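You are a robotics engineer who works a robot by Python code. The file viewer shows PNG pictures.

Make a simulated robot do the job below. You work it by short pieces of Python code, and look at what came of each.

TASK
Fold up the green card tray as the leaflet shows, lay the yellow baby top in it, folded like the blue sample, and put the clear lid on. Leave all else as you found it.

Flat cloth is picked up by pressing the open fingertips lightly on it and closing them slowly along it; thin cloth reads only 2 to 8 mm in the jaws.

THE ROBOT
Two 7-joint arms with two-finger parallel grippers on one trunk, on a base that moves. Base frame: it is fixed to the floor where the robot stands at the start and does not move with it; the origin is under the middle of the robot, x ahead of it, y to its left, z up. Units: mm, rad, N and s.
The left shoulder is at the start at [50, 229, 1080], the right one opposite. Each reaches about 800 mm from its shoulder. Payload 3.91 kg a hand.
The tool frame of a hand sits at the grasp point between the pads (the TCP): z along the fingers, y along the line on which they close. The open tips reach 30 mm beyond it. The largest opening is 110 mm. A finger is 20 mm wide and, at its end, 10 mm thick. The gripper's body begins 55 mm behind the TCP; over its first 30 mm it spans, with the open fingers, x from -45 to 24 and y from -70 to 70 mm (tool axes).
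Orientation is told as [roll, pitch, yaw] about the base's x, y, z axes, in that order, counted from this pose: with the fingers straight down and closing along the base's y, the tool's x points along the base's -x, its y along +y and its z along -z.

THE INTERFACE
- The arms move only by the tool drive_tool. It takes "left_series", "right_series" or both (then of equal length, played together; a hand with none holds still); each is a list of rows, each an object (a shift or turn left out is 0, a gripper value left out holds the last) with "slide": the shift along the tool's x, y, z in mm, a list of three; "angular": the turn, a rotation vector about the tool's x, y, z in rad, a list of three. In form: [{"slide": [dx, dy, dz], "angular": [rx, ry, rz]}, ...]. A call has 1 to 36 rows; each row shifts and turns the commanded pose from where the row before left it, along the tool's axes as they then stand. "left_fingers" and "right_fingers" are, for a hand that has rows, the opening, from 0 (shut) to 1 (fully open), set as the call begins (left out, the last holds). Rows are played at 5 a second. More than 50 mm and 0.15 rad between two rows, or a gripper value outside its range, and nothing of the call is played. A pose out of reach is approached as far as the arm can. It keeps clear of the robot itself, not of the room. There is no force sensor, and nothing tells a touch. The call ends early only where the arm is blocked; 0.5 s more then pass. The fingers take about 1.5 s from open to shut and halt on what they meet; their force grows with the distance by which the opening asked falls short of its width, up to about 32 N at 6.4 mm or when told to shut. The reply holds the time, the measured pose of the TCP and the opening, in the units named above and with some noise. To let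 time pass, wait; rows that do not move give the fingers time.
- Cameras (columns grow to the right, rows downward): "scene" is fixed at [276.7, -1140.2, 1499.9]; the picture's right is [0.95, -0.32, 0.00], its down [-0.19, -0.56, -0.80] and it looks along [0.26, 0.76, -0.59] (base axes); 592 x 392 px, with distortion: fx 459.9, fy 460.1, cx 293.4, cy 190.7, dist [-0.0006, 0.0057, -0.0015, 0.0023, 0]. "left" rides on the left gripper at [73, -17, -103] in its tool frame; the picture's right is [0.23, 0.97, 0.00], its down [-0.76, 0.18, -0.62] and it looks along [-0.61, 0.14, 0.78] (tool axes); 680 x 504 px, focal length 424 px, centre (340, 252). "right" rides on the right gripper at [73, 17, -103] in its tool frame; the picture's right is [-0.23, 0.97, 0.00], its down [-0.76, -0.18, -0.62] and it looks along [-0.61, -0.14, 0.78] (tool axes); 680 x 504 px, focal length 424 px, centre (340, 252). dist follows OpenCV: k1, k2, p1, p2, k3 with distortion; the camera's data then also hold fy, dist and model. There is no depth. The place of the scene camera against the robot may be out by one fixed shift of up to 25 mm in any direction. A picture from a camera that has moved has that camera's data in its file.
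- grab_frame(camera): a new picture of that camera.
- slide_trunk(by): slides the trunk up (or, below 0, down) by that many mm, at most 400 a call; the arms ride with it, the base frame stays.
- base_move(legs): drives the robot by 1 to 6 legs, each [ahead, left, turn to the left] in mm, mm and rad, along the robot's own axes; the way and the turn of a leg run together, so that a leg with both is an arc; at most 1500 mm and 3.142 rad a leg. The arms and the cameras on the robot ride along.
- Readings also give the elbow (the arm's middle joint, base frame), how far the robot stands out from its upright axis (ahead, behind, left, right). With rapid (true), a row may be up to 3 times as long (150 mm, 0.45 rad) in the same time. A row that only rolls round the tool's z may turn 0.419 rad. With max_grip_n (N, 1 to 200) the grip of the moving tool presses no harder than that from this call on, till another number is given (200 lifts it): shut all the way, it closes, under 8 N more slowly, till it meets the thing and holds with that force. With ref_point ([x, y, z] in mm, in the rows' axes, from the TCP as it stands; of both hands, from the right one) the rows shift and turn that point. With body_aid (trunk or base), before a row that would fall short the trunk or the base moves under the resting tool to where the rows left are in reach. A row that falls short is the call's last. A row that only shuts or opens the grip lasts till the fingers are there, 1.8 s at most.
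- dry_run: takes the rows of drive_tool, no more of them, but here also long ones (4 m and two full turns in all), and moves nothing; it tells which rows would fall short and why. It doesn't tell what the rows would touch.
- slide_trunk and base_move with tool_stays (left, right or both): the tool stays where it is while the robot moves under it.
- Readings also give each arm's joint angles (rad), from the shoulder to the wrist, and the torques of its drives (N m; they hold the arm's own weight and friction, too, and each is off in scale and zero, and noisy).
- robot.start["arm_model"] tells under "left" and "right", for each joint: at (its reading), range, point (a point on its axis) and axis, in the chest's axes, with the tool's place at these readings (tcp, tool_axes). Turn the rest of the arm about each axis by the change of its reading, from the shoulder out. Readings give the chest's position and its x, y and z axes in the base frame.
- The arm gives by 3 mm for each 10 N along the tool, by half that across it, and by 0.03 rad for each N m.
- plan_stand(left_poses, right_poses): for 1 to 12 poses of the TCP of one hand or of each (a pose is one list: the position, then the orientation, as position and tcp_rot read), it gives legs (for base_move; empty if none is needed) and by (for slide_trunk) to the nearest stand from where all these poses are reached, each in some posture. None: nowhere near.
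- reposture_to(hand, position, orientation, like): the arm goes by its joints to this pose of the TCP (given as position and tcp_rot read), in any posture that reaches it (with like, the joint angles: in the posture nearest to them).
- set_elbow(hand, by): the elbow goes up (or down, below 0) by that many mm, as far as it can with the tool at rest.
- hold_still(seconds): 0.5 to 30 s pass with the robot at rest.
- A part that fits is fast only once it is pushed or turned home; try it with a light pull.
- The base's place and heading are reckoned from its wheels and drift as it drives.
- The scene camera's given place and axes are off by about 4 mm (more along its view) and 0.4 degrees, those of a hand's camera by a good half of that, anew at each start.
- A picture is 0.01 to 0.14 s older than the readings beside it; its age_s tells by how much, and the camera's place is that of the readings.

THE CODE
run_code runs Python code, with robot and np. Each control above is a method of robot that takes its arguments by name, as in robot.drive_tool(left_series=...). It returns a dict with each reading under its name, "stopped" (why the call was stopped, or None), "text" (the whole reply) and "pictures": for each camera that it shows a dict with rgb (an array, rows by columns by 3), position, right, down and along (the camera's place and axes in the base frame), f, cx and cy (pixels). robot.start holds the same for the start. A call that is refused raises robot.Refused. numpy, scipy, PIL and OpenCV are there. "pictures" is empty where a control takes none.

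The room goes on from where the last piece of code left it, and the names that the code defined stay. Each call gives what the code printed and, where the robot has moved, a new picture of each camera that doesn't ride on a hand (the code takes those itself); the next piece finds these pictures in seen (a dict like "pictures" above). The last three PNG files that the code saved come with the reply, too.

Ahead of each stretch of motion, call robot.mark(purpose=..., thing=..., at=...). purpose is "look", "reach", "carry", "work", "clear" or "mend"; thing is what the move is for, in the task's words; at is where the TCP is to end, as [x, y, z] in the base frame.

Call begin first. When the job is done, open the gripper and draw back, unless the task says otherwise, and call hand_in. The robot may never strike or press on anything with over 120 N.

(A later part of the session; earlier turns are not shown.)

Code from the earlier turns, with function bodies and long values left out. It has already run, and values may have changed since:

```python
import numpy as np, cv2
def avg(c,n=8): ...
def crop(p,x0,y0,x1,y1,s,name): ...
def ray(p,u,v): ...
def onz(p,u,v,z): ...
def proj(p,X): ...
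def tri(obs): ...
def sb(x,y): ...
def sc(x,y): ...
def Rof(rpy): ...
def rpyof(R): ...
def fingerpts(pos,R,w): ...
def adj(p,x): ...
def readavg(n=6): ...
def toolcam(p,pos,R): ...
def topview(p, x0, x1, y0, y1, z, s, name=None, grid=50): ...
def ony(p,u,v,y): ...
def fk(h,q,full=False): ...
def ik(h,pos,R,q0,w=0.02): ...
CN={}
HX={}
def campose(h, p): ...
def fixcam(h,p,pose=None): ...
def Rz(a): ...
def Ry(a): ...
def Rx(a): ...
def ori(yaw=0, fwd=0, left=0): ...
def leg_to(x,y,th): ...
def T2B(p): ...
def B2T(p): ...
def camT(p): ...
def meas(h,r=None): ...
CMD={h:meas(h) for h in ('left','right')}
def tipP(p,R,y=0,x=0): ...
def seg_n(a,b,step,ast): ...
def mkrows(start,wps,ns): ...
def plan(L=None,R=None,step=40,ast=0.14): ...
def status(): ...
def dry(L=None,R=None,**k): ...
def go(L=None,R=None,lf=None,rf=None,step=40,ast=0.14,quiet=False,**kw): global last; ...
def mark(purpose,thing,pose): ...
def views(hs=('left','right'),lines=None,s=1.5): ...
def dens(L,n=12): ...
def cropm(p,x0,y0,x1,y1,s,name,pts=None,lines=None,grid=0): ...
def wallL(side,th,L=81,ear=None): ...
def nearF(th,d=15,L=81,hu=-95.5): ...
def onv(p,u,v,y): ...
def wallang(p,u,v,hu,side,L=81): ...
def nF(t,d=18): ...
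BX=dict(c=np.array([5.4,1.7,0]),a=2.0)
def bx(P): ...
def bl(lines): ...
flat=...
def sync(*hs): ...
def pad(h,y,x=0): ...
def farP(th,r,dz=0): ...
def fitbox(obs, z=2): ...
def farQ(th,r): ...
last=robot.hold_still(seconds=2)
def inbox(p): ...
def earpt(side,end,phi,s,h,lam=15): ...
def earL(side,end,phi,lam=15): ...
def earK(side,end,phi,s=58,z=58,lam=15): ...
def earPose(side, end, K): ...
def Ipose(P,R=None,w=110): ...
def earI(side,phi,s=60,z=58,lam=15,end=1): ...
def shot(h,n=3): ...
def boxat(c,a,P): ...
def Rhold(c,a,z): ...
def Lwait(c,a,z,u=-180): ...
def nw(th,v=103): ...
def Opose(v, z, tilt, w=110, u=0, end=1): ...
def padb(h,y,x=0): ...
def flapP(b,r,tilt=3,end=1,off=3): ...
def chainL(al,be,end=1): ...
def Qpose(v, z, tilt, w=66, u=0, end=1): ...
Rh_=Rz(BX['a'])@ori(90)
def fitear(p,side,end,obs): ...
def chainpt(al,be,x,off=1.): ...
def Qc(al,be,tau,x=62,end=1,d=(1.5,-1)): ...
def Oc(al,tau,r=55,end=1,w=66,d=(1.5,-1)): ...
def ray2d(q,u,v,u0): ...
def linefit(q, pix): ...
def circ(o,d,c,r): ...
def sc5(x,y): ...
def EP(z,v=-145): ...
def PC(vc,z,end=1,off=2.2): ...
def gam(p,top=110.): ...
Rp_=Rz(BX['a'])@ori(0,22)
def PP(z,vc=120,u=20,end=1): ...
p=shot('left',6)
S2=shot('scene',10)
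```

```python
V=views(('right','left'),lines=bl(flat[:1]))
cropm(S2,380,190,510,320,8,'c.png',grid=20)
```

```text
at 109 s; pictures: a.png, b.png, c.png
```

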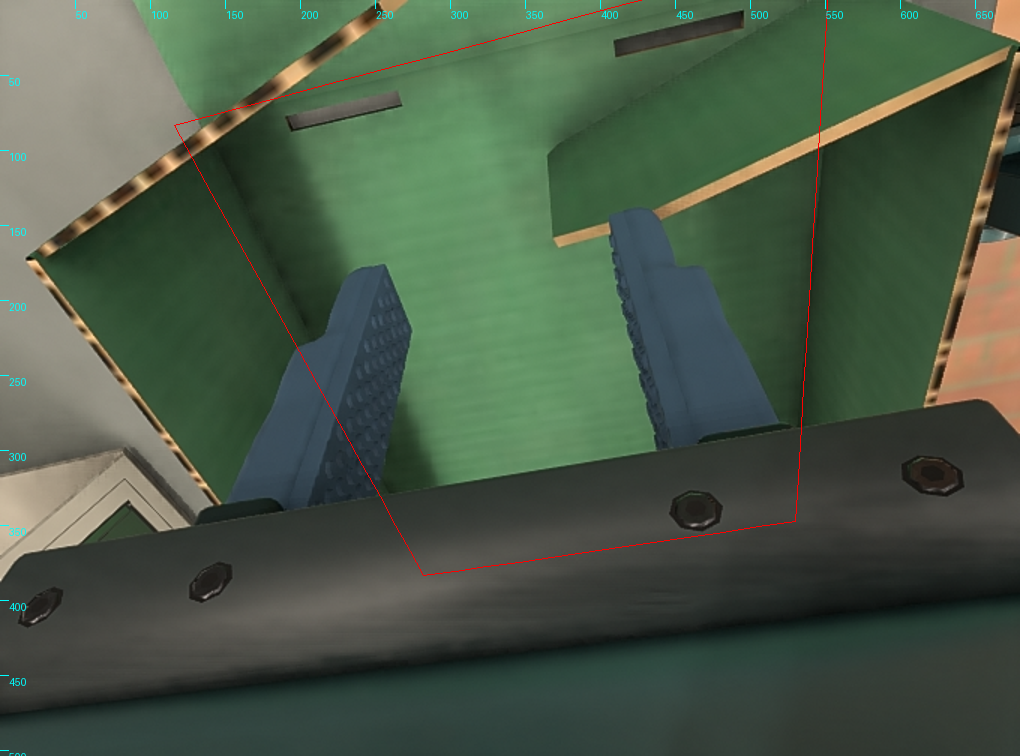

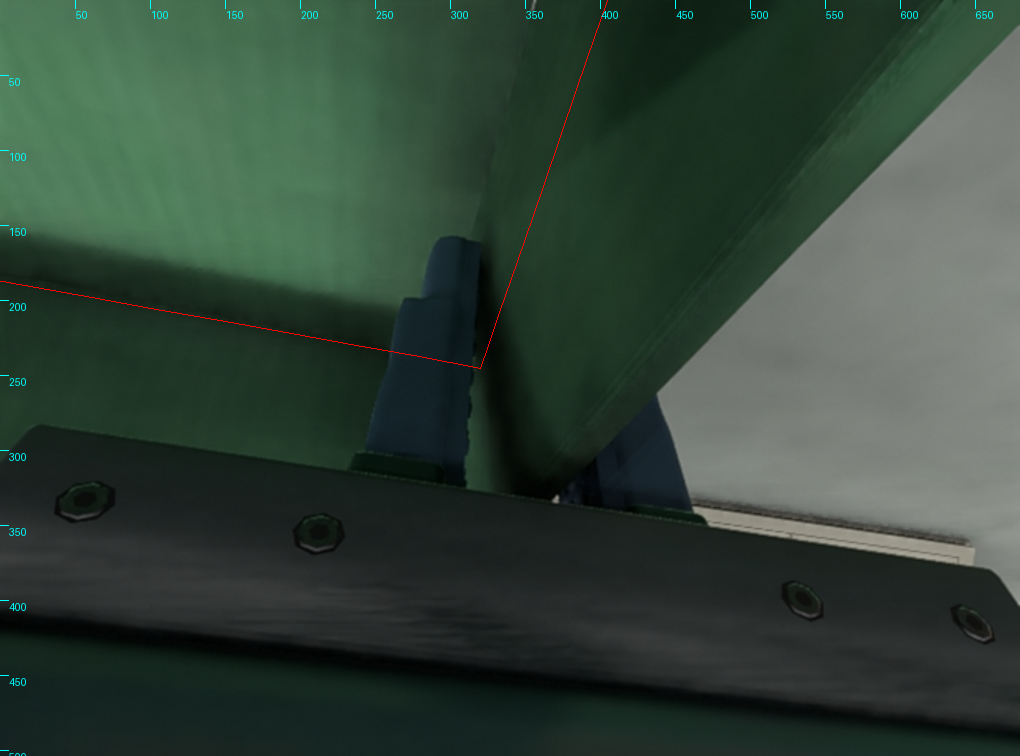

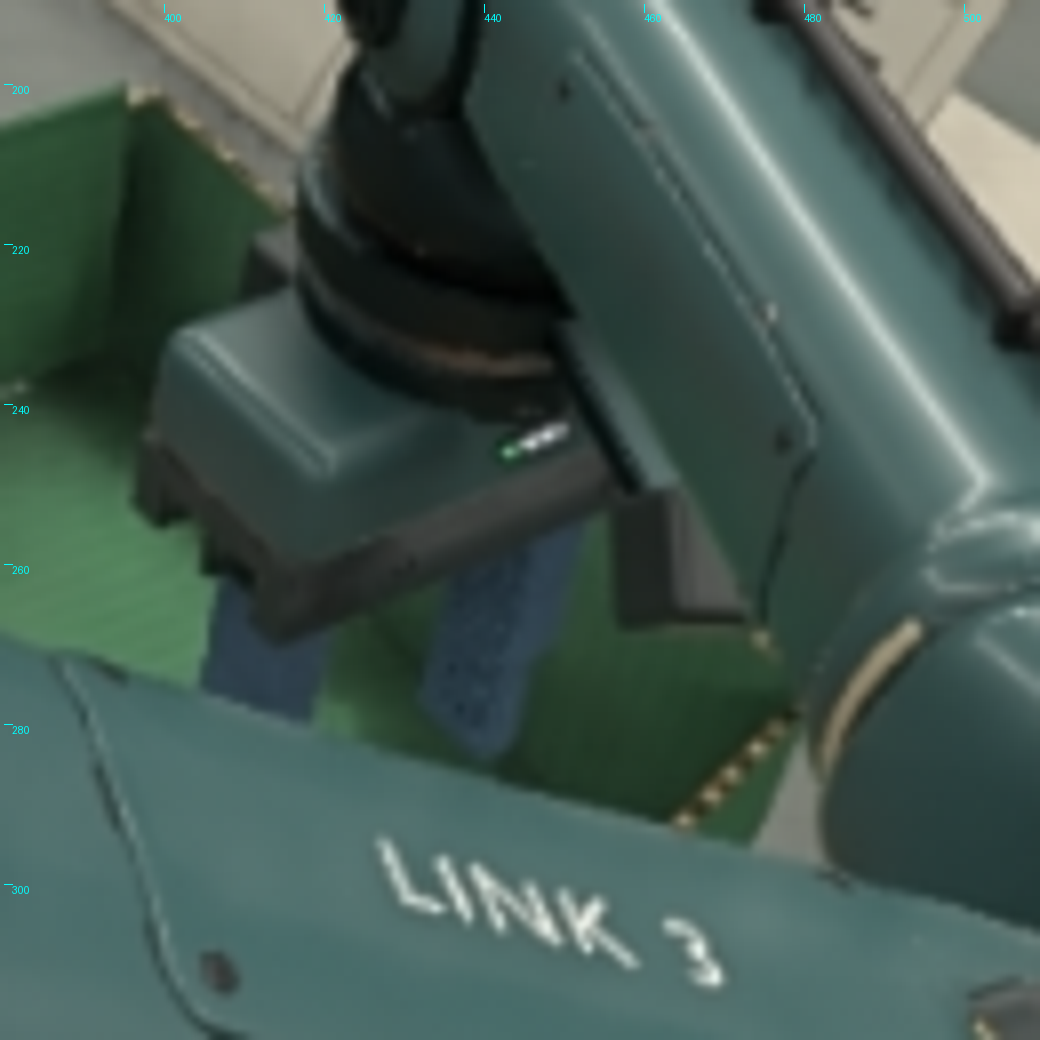

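```python
mark('work','left inner wall of the green card tray',PP(0))
go(L=[PP(24),PP(22),PP(20)],lf=0,max_grip_n=5,quiet=True); print(last['left_grip_width'])
go(L=[PP(-1)],step=6); print(last['left_joint torques'])
p=shot('left',6); cropm(gam(p),330,0,430,100,8,'b.png',grid=10)
go(L=[PP(-1)]*4,lf=0,max_grip_n=30); print(last['left_joint torques'])
p=shot('left',6); cropm(gam(p),330,0,430,100,8,'a.png',grid=10)
S2=shot('scene',10); cropm(S2,295,165,435,275,9,'c.png',grid=20)
```

```text
10.8
4 rows t 110.8
left tip [ 35.8 112.6  14.2] err [ 1.4  1.1 15.4] rot [-0.    0.01 -0.  ] w 10.8 q [ 1.13  0.57 -1.74  1.74  0.73 -1.16  1.39]
right tip [ 11.5 -95.7  75.9] err [-0.7 -0.9  2.7] rot [ 0.   -0.01  0.  ] w 50.7 q [ 1.11  0.5  -1.43  1.66  1.16 -1.52 -0.4 ]
[2.2, -1.37, -1.6, -3.15, 0.51, 1.99, -0.21]
4 rows t 111.7
left tip [ 35.1 112.9  13.9] err [ 0.7  1.5 15.1] rot [-0.    0.01 -0.  ] w 9.1 q [ 1.13  0.57 -1.74  1.74  0.73 -1.16  1.39]
right tip [ 11.5 -95.7  76. ] err [-0.7 -0.9  2.8] rot [ 0.   -0.01  0.  ] w 50.8 q [ 1.11  0.5  -1.43  1.66  1.16 -1.52 -0.4 ]
[2.05, -1.57, -1.15, -2.52, 0.61, 1.88, -0.1]
at 112 s; pictures: scene, b.png, a.png, c.png
```

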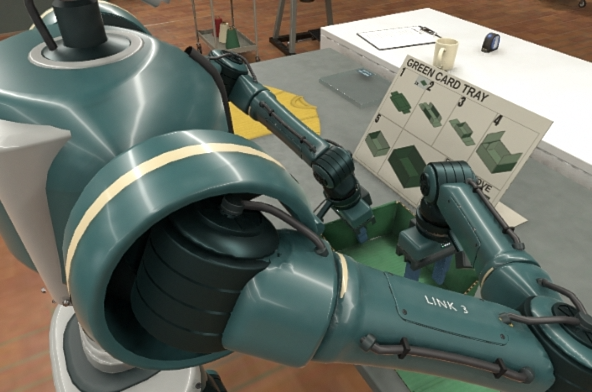

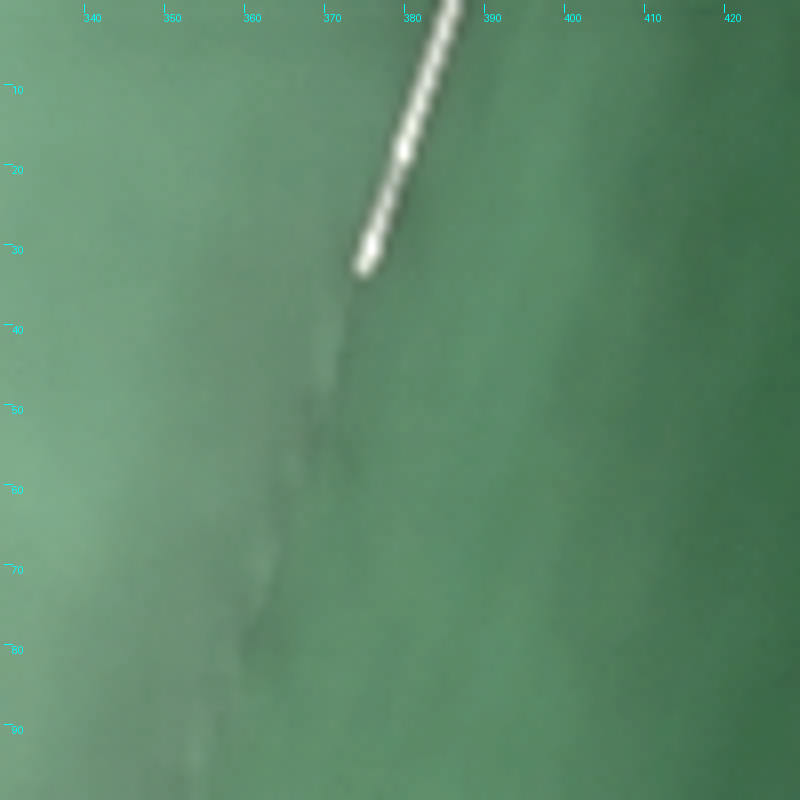

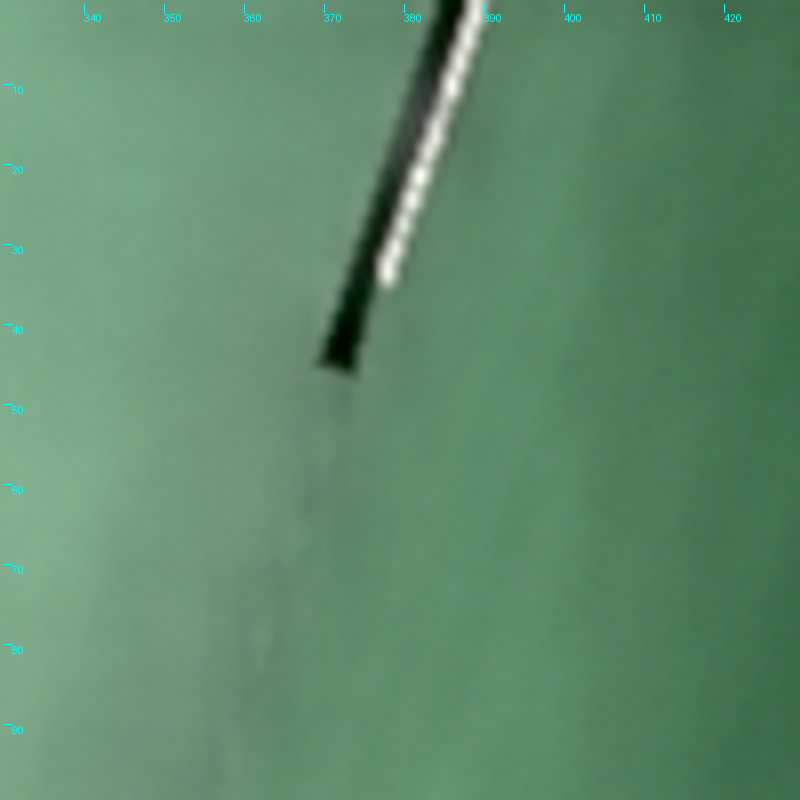

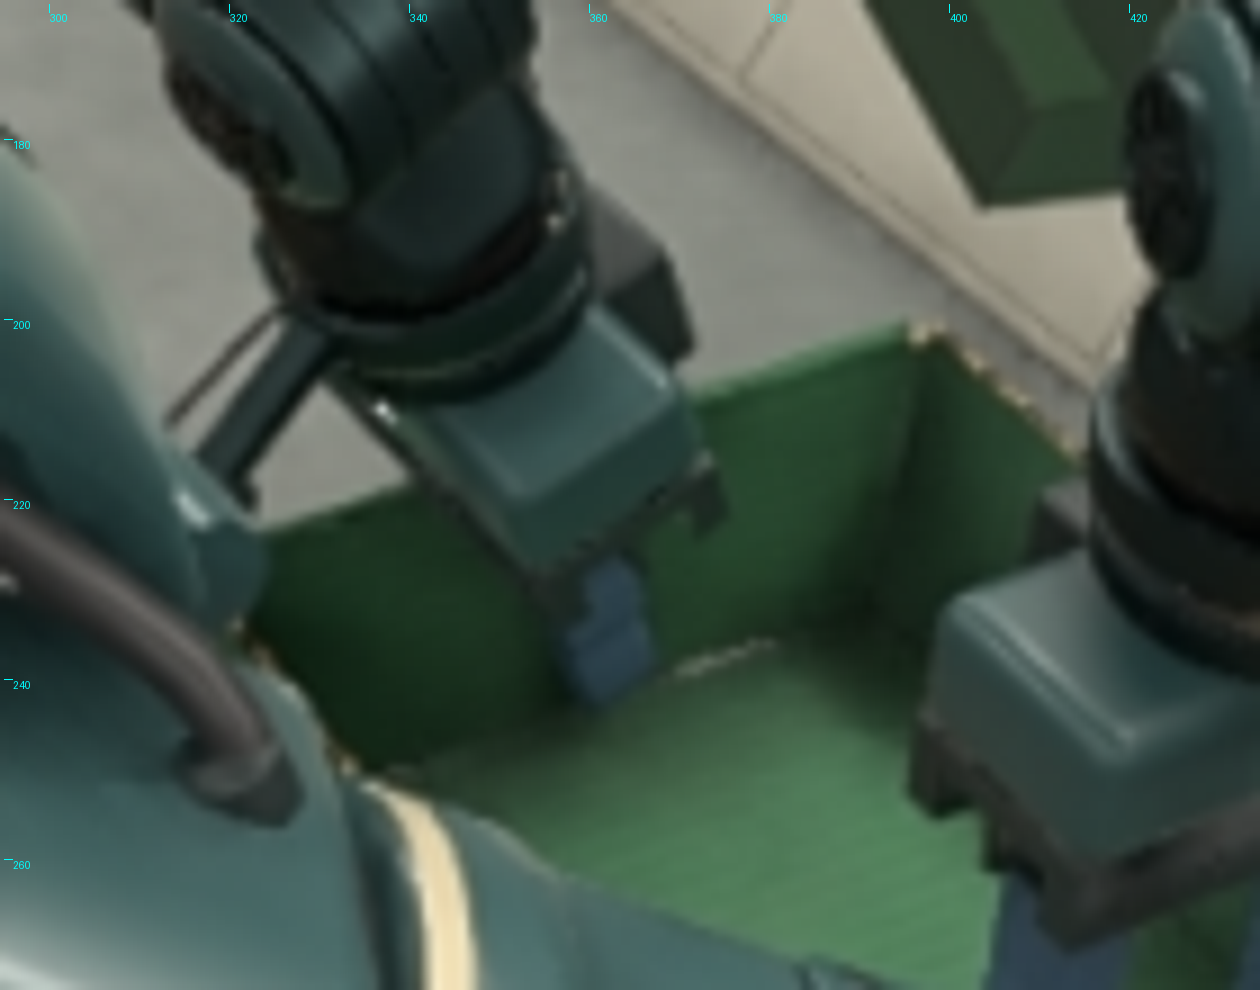

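```python
go(L=[PP(-1)]*2,lf=18,max_grip_n=200,quiet=True)
p=shot('left',6); cropm(gam(p),330,0,430,100,8,'b.png',grid=10)
mark('clear','left inner wall of the green card tray',PP(22))
go(L=[PP(21)],step=8)
p=shot('left',6); cropm(gam(p),280,0,560,300,3,'a.png',grid=10)
S2=shot('scene',10); cropm(S2,295,165,435,275,9,'c.png',grid=20)
```

```text
3 rows t 113.6
left tip [ 33.7 108.3  19. ] err [-0.8 -3.3 -1.9] rot [ 0.    0.01 -0.  ] w 18.3 q [ 1.14  0.57 -1.75  1.77  0.72 -1.17  1.41]
right tip [ 10.8 -95.5  74.6] err [-1.1 -0.6  1.4] rot [-0.  0.  0.] w 51.1 q [ 1.11  0.5  -1.43  1.66  1.17 -1.52 -0.4 ]
at 114 s; pictures: scene, b.png, a.png, c.png
```

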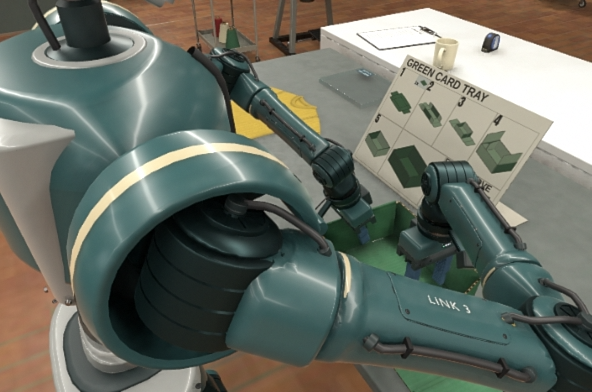

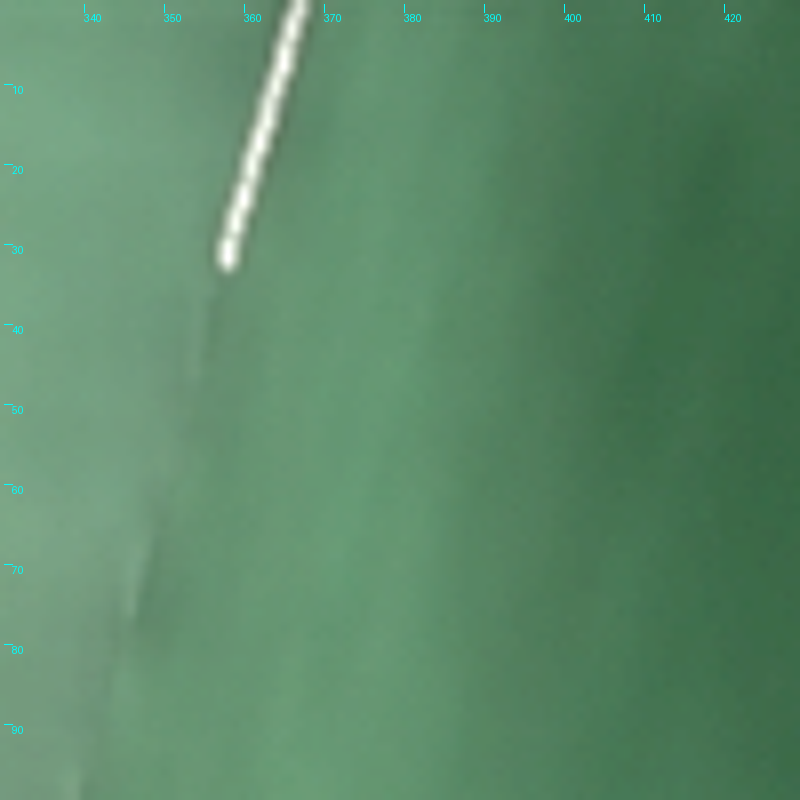

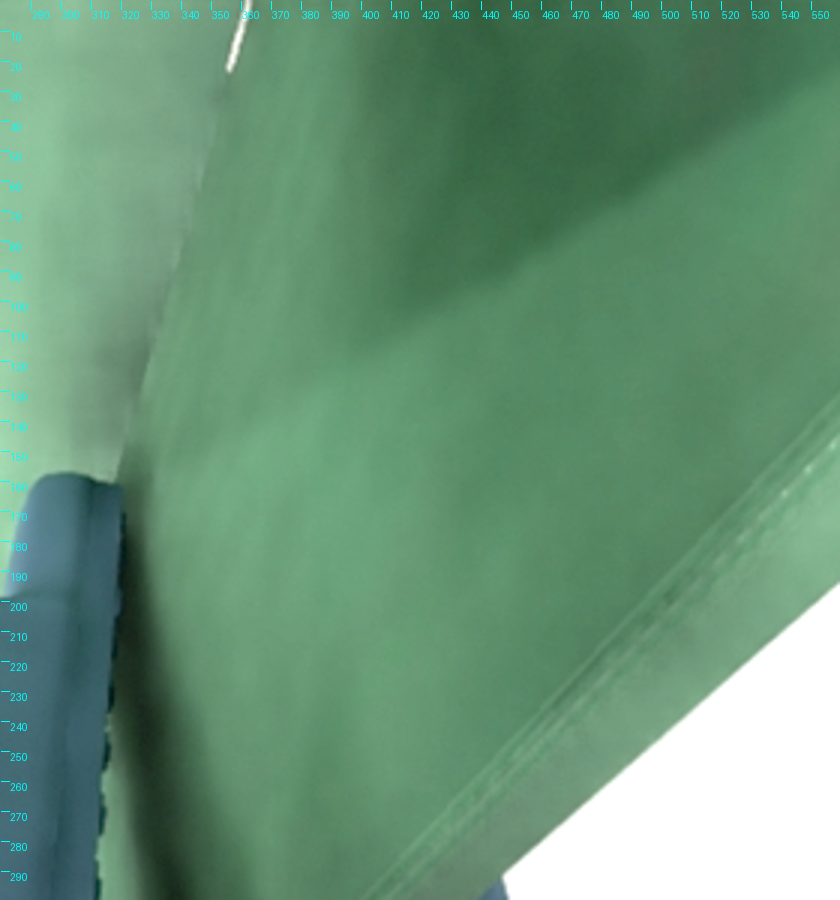

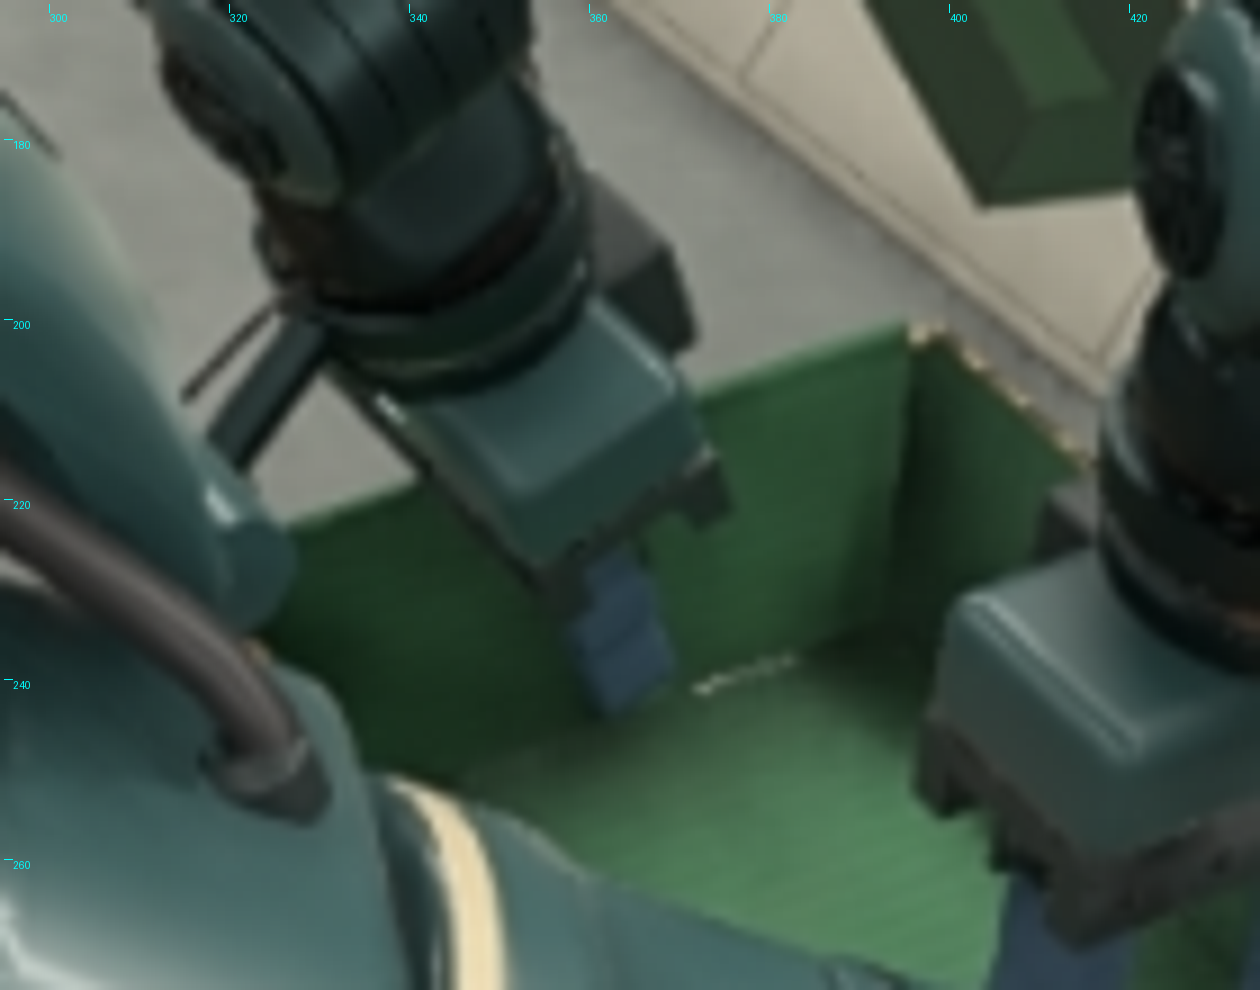

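```python
print(last['text'])
q=inbox(p); d=Rz(BX['a']).T@(np.array([35.1,112.9,13.9])-np.array([33.7,108.3,19.0]))
q2=dict(q); q2['position']=q['position']+d; print(q2['position'])
se=onz(q2,371.8,45.7,2); print('slot end',se)
print('band end pressed',ray2d(q2,377.6,35.6,se[0]-3.7),' light pinch',ray2d(q2,374.8,34,se[0]-3.7))
print('band end now',ray2d(q,355.5,23.5,se[0]-3.7))
cropm(gam(p,130.),0,0,680,504,1.7,'a.png',grid=50)
S3=shot('scene',30); cropm(gam(S3,160.),355,190,415,250,18,'b.png',grid=10)
```

```text
t: 113.6
left_position: [661.1, -477.1, 866.9]
left_tcp_rot: [0.0, -0.377, 0.141]
left_grip_width: 18.3
left_joint angles: [1.145, 0.572, -1.752, 1.773, 0.724, -1.173, 1.412]
left_joint torques: [13.44, 1.27, 6.71, 0.01, -0.43, 0.13, -0.13]
left_elbow: [456.1, -236.8, 1143.7]
right_position: [684.0, -680.2, 924.6]
right_tcp_rot: [0.004, 0.001, 1.708]
right_grip_width: 51.1
right_joint angles: [1.112, 0.501, -1.426, 1.656, 1.169, -1.524, -0.4]
right_joint torques: [10.02, 1.25, 3.11, 2.3, -0.08, 0.17, -0.04]
right_elbow: [588.9, -966.0, 1137.2]
left joints allow a turn about the tool's z of: [4.887, -2.618]
trunk travel left (down, up): [-479.0, 24.0]
robot x, y, heading: [230.7, -665.6, 0.177]
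stands out: [502.0, 295.0, 443.0, 424.0]
chest position: [230.1, -662.6, 1260.0]
chest axes: [[0.9849, 0.1731, 0.0004], [-0.1731, 0.9849, 0.0], [-0.0004, -0.0001, 1.0]]
[-99.26 107.92 109.33]
slot end [-29.12 122.55   2.  ]
band end pressed [-32.82 123.14   2.79]  light pinch [-32.82 122.35   2.41]
band end now [-32.82 112.45   2.99]
at 114 s; pictures: a.png, b.png
```

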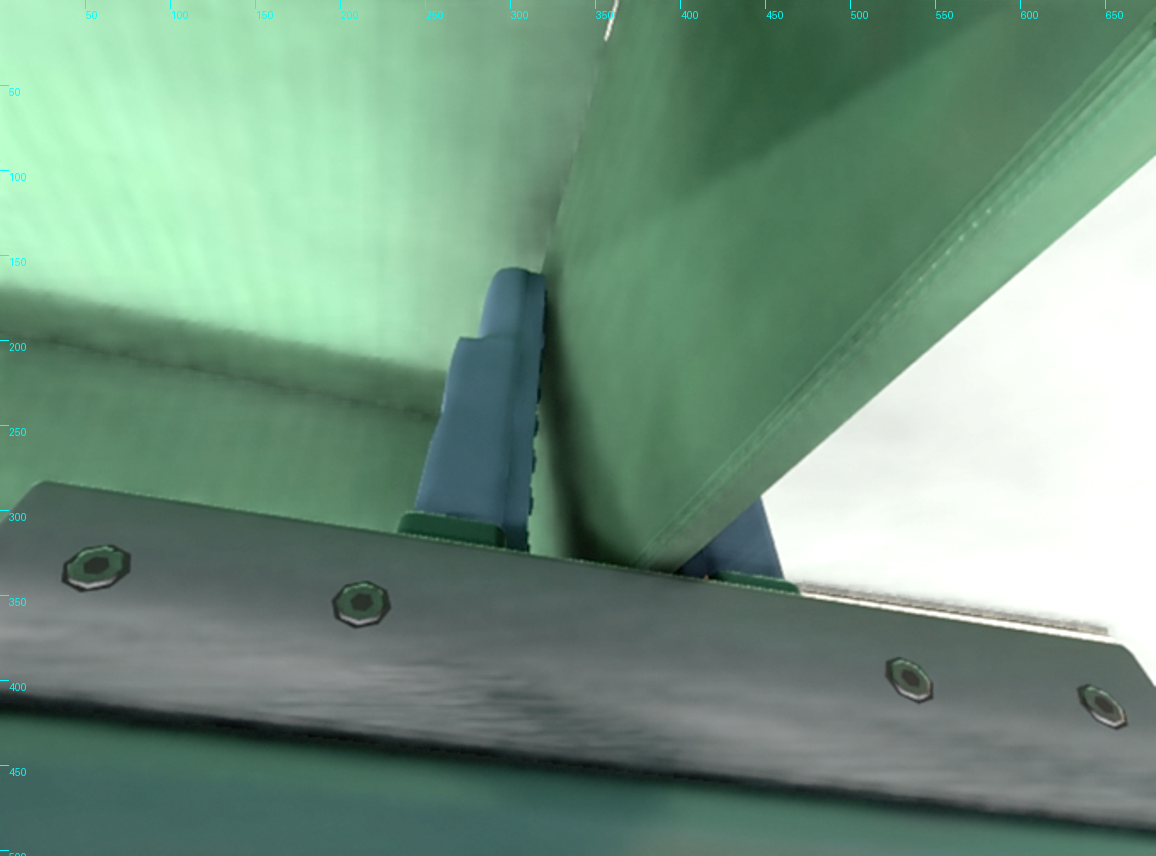

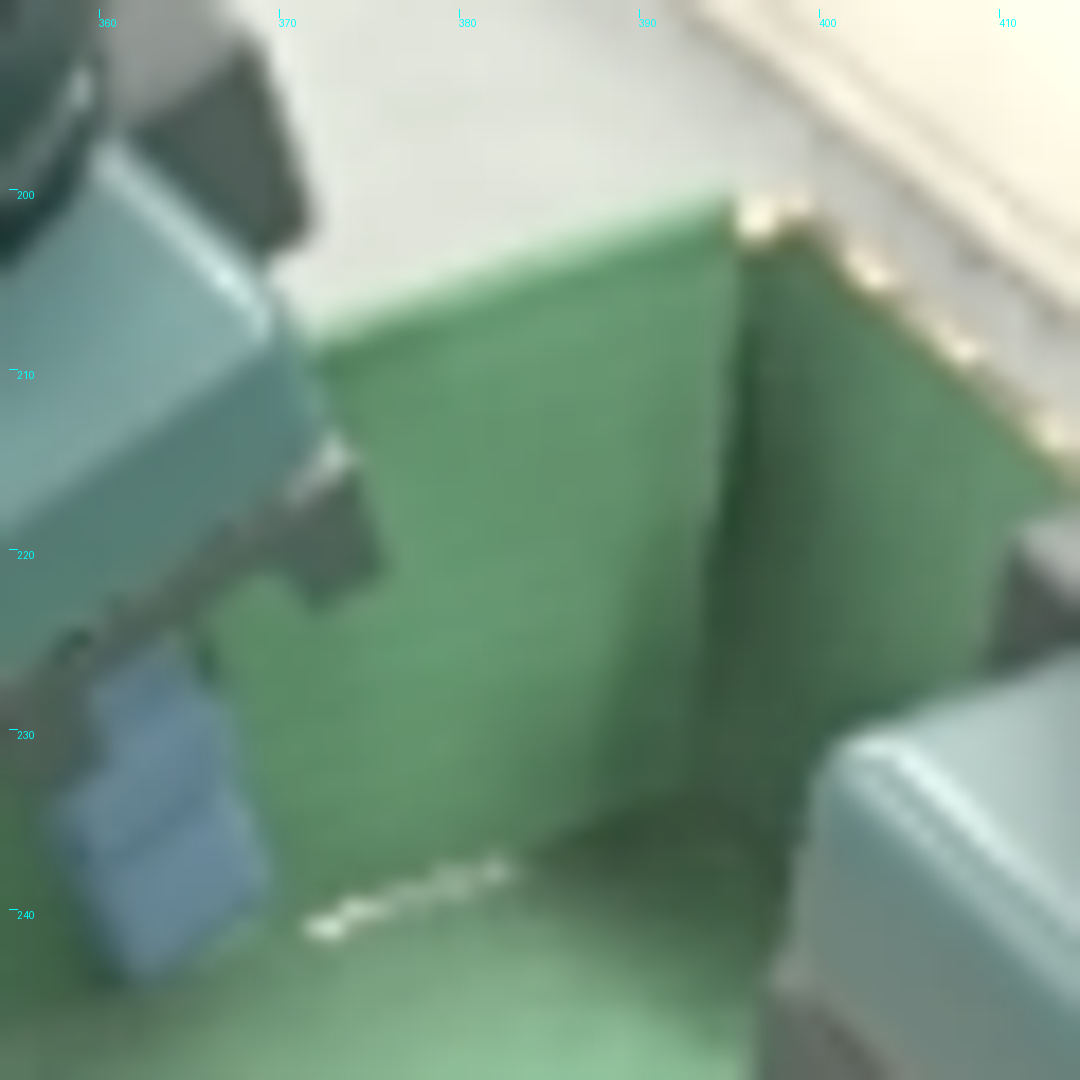

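```python
cl=adj(CN['left'],HX['left'])
def toolpts(pix,y):
    return np.array([onv(cl,a,b,y) for a,b in pix])
def heights(P,pitch,tipz):
    Rr=ori(0,pitch); W=(P-[0,0,30])@Rr.T; W[:,2]+=tipz; return W.round(1).tolist()
print('press1 (w 9.3, tip 16.5, pitch 22.6)')
print(' inner bend start',heights(toolpts([(388,298),(560,107)],-4.6),22.6,16.5))
print(' mid',heights(toolpts([(405,298),(560,122)],-3.6),22.6,16.5))
print(' outer silh',heights(toolpts([(433,298),(560,188)],4.3),22.6,16.5))
print(' bottom edge',heights(toolpts([(372,48),(342,135)],-4.6),22.6,16.5))
print('vertical pinch, tip 19.2')
print(' inner',heights(toolpts([(440,0),(362,240)],-4.5),0,19.2),' outer',heights(toolpts([(496,0),(405,223)],4.2),0,19.2))
print('rail edge',heights(np.array([[24,0,-55.]]),22.6,16.5))
print(robot.start['text'][:0]); 
cropm(gam(S3,160.),300,150,400,250,11,'b.png',grid=10)
```

```text
press1 (w 9.3, tip 16.5, pitch 22.6)
 inner bend start [[-74.9, -4.6, 88.6], [-105.3, -4.6, 89.7]]
 mid [[-78.0, -3.6, 89.7], [-104.1, -3.6, 89.2]]
 outer silh [[-67.3, 4.3, 84.0], [-94.3, 4.3, 84.8]]
 bottom edge [[-54.6, -4.6, 14.4], [-17.8, -4.6, 8.1]]
vertical pinch, tip 19.2
 inner [[-69.2, -4.5, 91.4], [-32.8, -4.5, 92.1]]  outer [[-70.3, 4.2, 85.1], [-32.8, 4.2, 84.2]]
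rail edge [[-54.8, 0.0, 85.7]]
at 114 s; pictures: b.png
```

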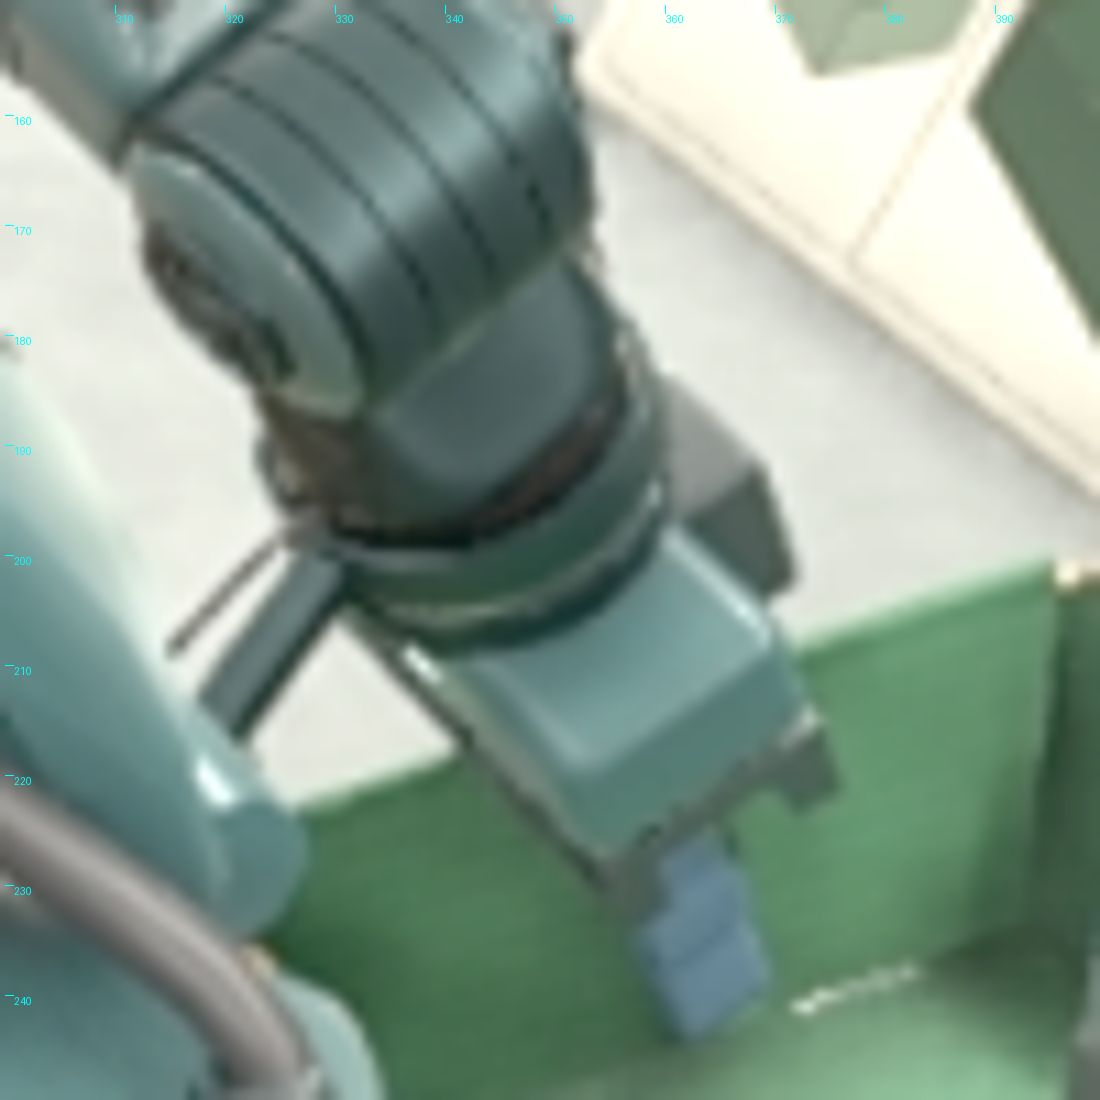

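```python
print(robot.hold_still(seconds=0.5)['text'][:0]) if False else None
Rt_=Rz(BX['a'])@ori(90,0,25)
Rw=[tipP(bx([2,-95,100]),Rh_),tipP(bx([2,-30,85]),Rz(BX['a'])@ori(90,0,14)),tipP(bx([2,28,28]),Rt_)]
Lw=[PP(22),PP(22),PP(22)]
dry(L=Lw,R=Rw)
mark('look','tabs of the left inner wall',Rw[-1])
go(L=[PP(22)]*3,lf=0,max_grip_n=6,quiet=True)
go(R=Rw,rf=110,step=30,max_grip_n=200)
pr=shot('right',8); print(last['left_grip_width'])
cropm(gam(pr,200.),0,0,680,504,1.5,'a.png',lines=bl(flat[:1]),grid=50)
cropm(gam(pr,200.),150,120,520,300,5,'b.png',grid=20)
```

```text
5 rows
every row is in reach
6 rows t 116.6
left tip [ 35.  110.8  20.4] err [ 0.4 -0.8 -1.5] rot [0.   0.01 0.  ] w 8.7 q [ 1.15  0.57 -1.75  1.78  0.72 -1.18  1.42]
right tip [12.4 18.2 27.2] err [-1.9  0.2 -0.8] rot [-0.  0. -0.] w 110.0 q [ 0.92  0.39 -1.34  1.5   1.2  -1.1  -0.53]
8.7
at 117 s; pictures: scene, a.png, b.png
```

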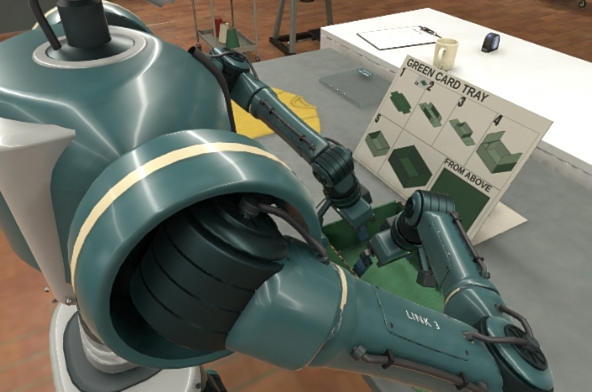

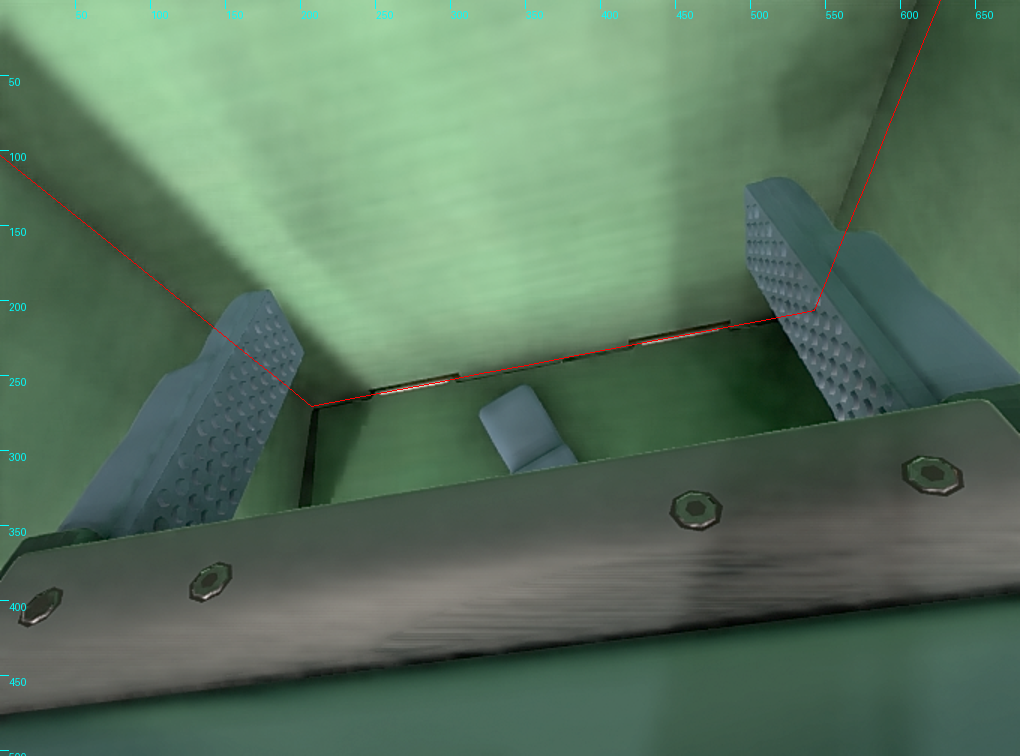

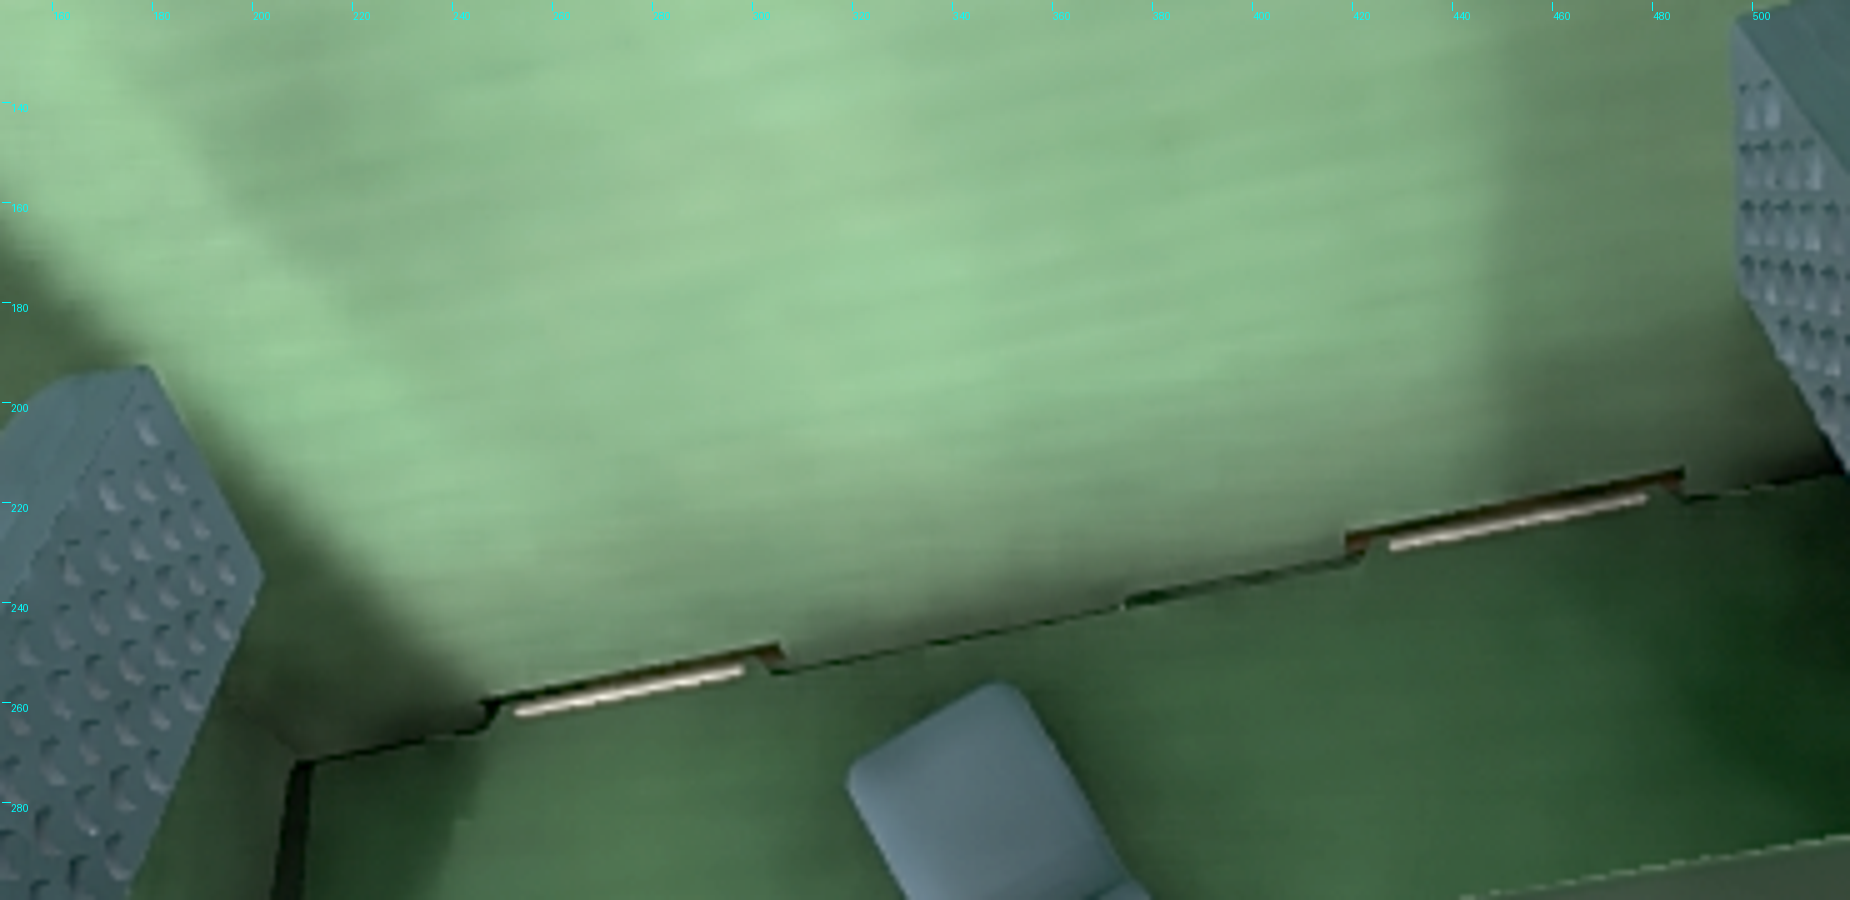

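```python
def tabs(name,n=8):
    p=shot('right',n); cropm(gam(p,170.),225,190,505,285,6.5,name,grid=20); return p
T0=tabs('a.png')
mark('work','left inner wall of the green card tray',PP(-2))
go(L=[PP(20),PP(18)],lf=0,max_grip_n=5,quiet=True); print(last['left_grip_width'])
go(L=[PP(-2)],step=5); print(last['left_joint torques'])
T1=tabs('b.png')
pl=shot('left',6); cropm(gam(pl),280,0,680,330,3,'c.png',grid=20)
```

```text
8.7
4 rows t 118.3
left tip [ 36.6 110.5  17.7] err [ 1.5 -1.1 19.6] rot [ 0.   -0.01  0.  ] w 9.2 q [ 1.13  0.57 -1.74  1.76  0.7  -1.17  1.41]
right tip [11.2 17.2 30. ] err [-3.3 -0.8  2. ] rot [-0. -0. -0.] w 110.0 q [ 0.92  0.39 -1.35  1.5   1.19 -1.1  -0.53]
[-1.31, -1.33, -3.56, -4.35, 1.33, 1.8, -0.11]
at 119 s; pictures: scene, a.png, b.png, c.png
```

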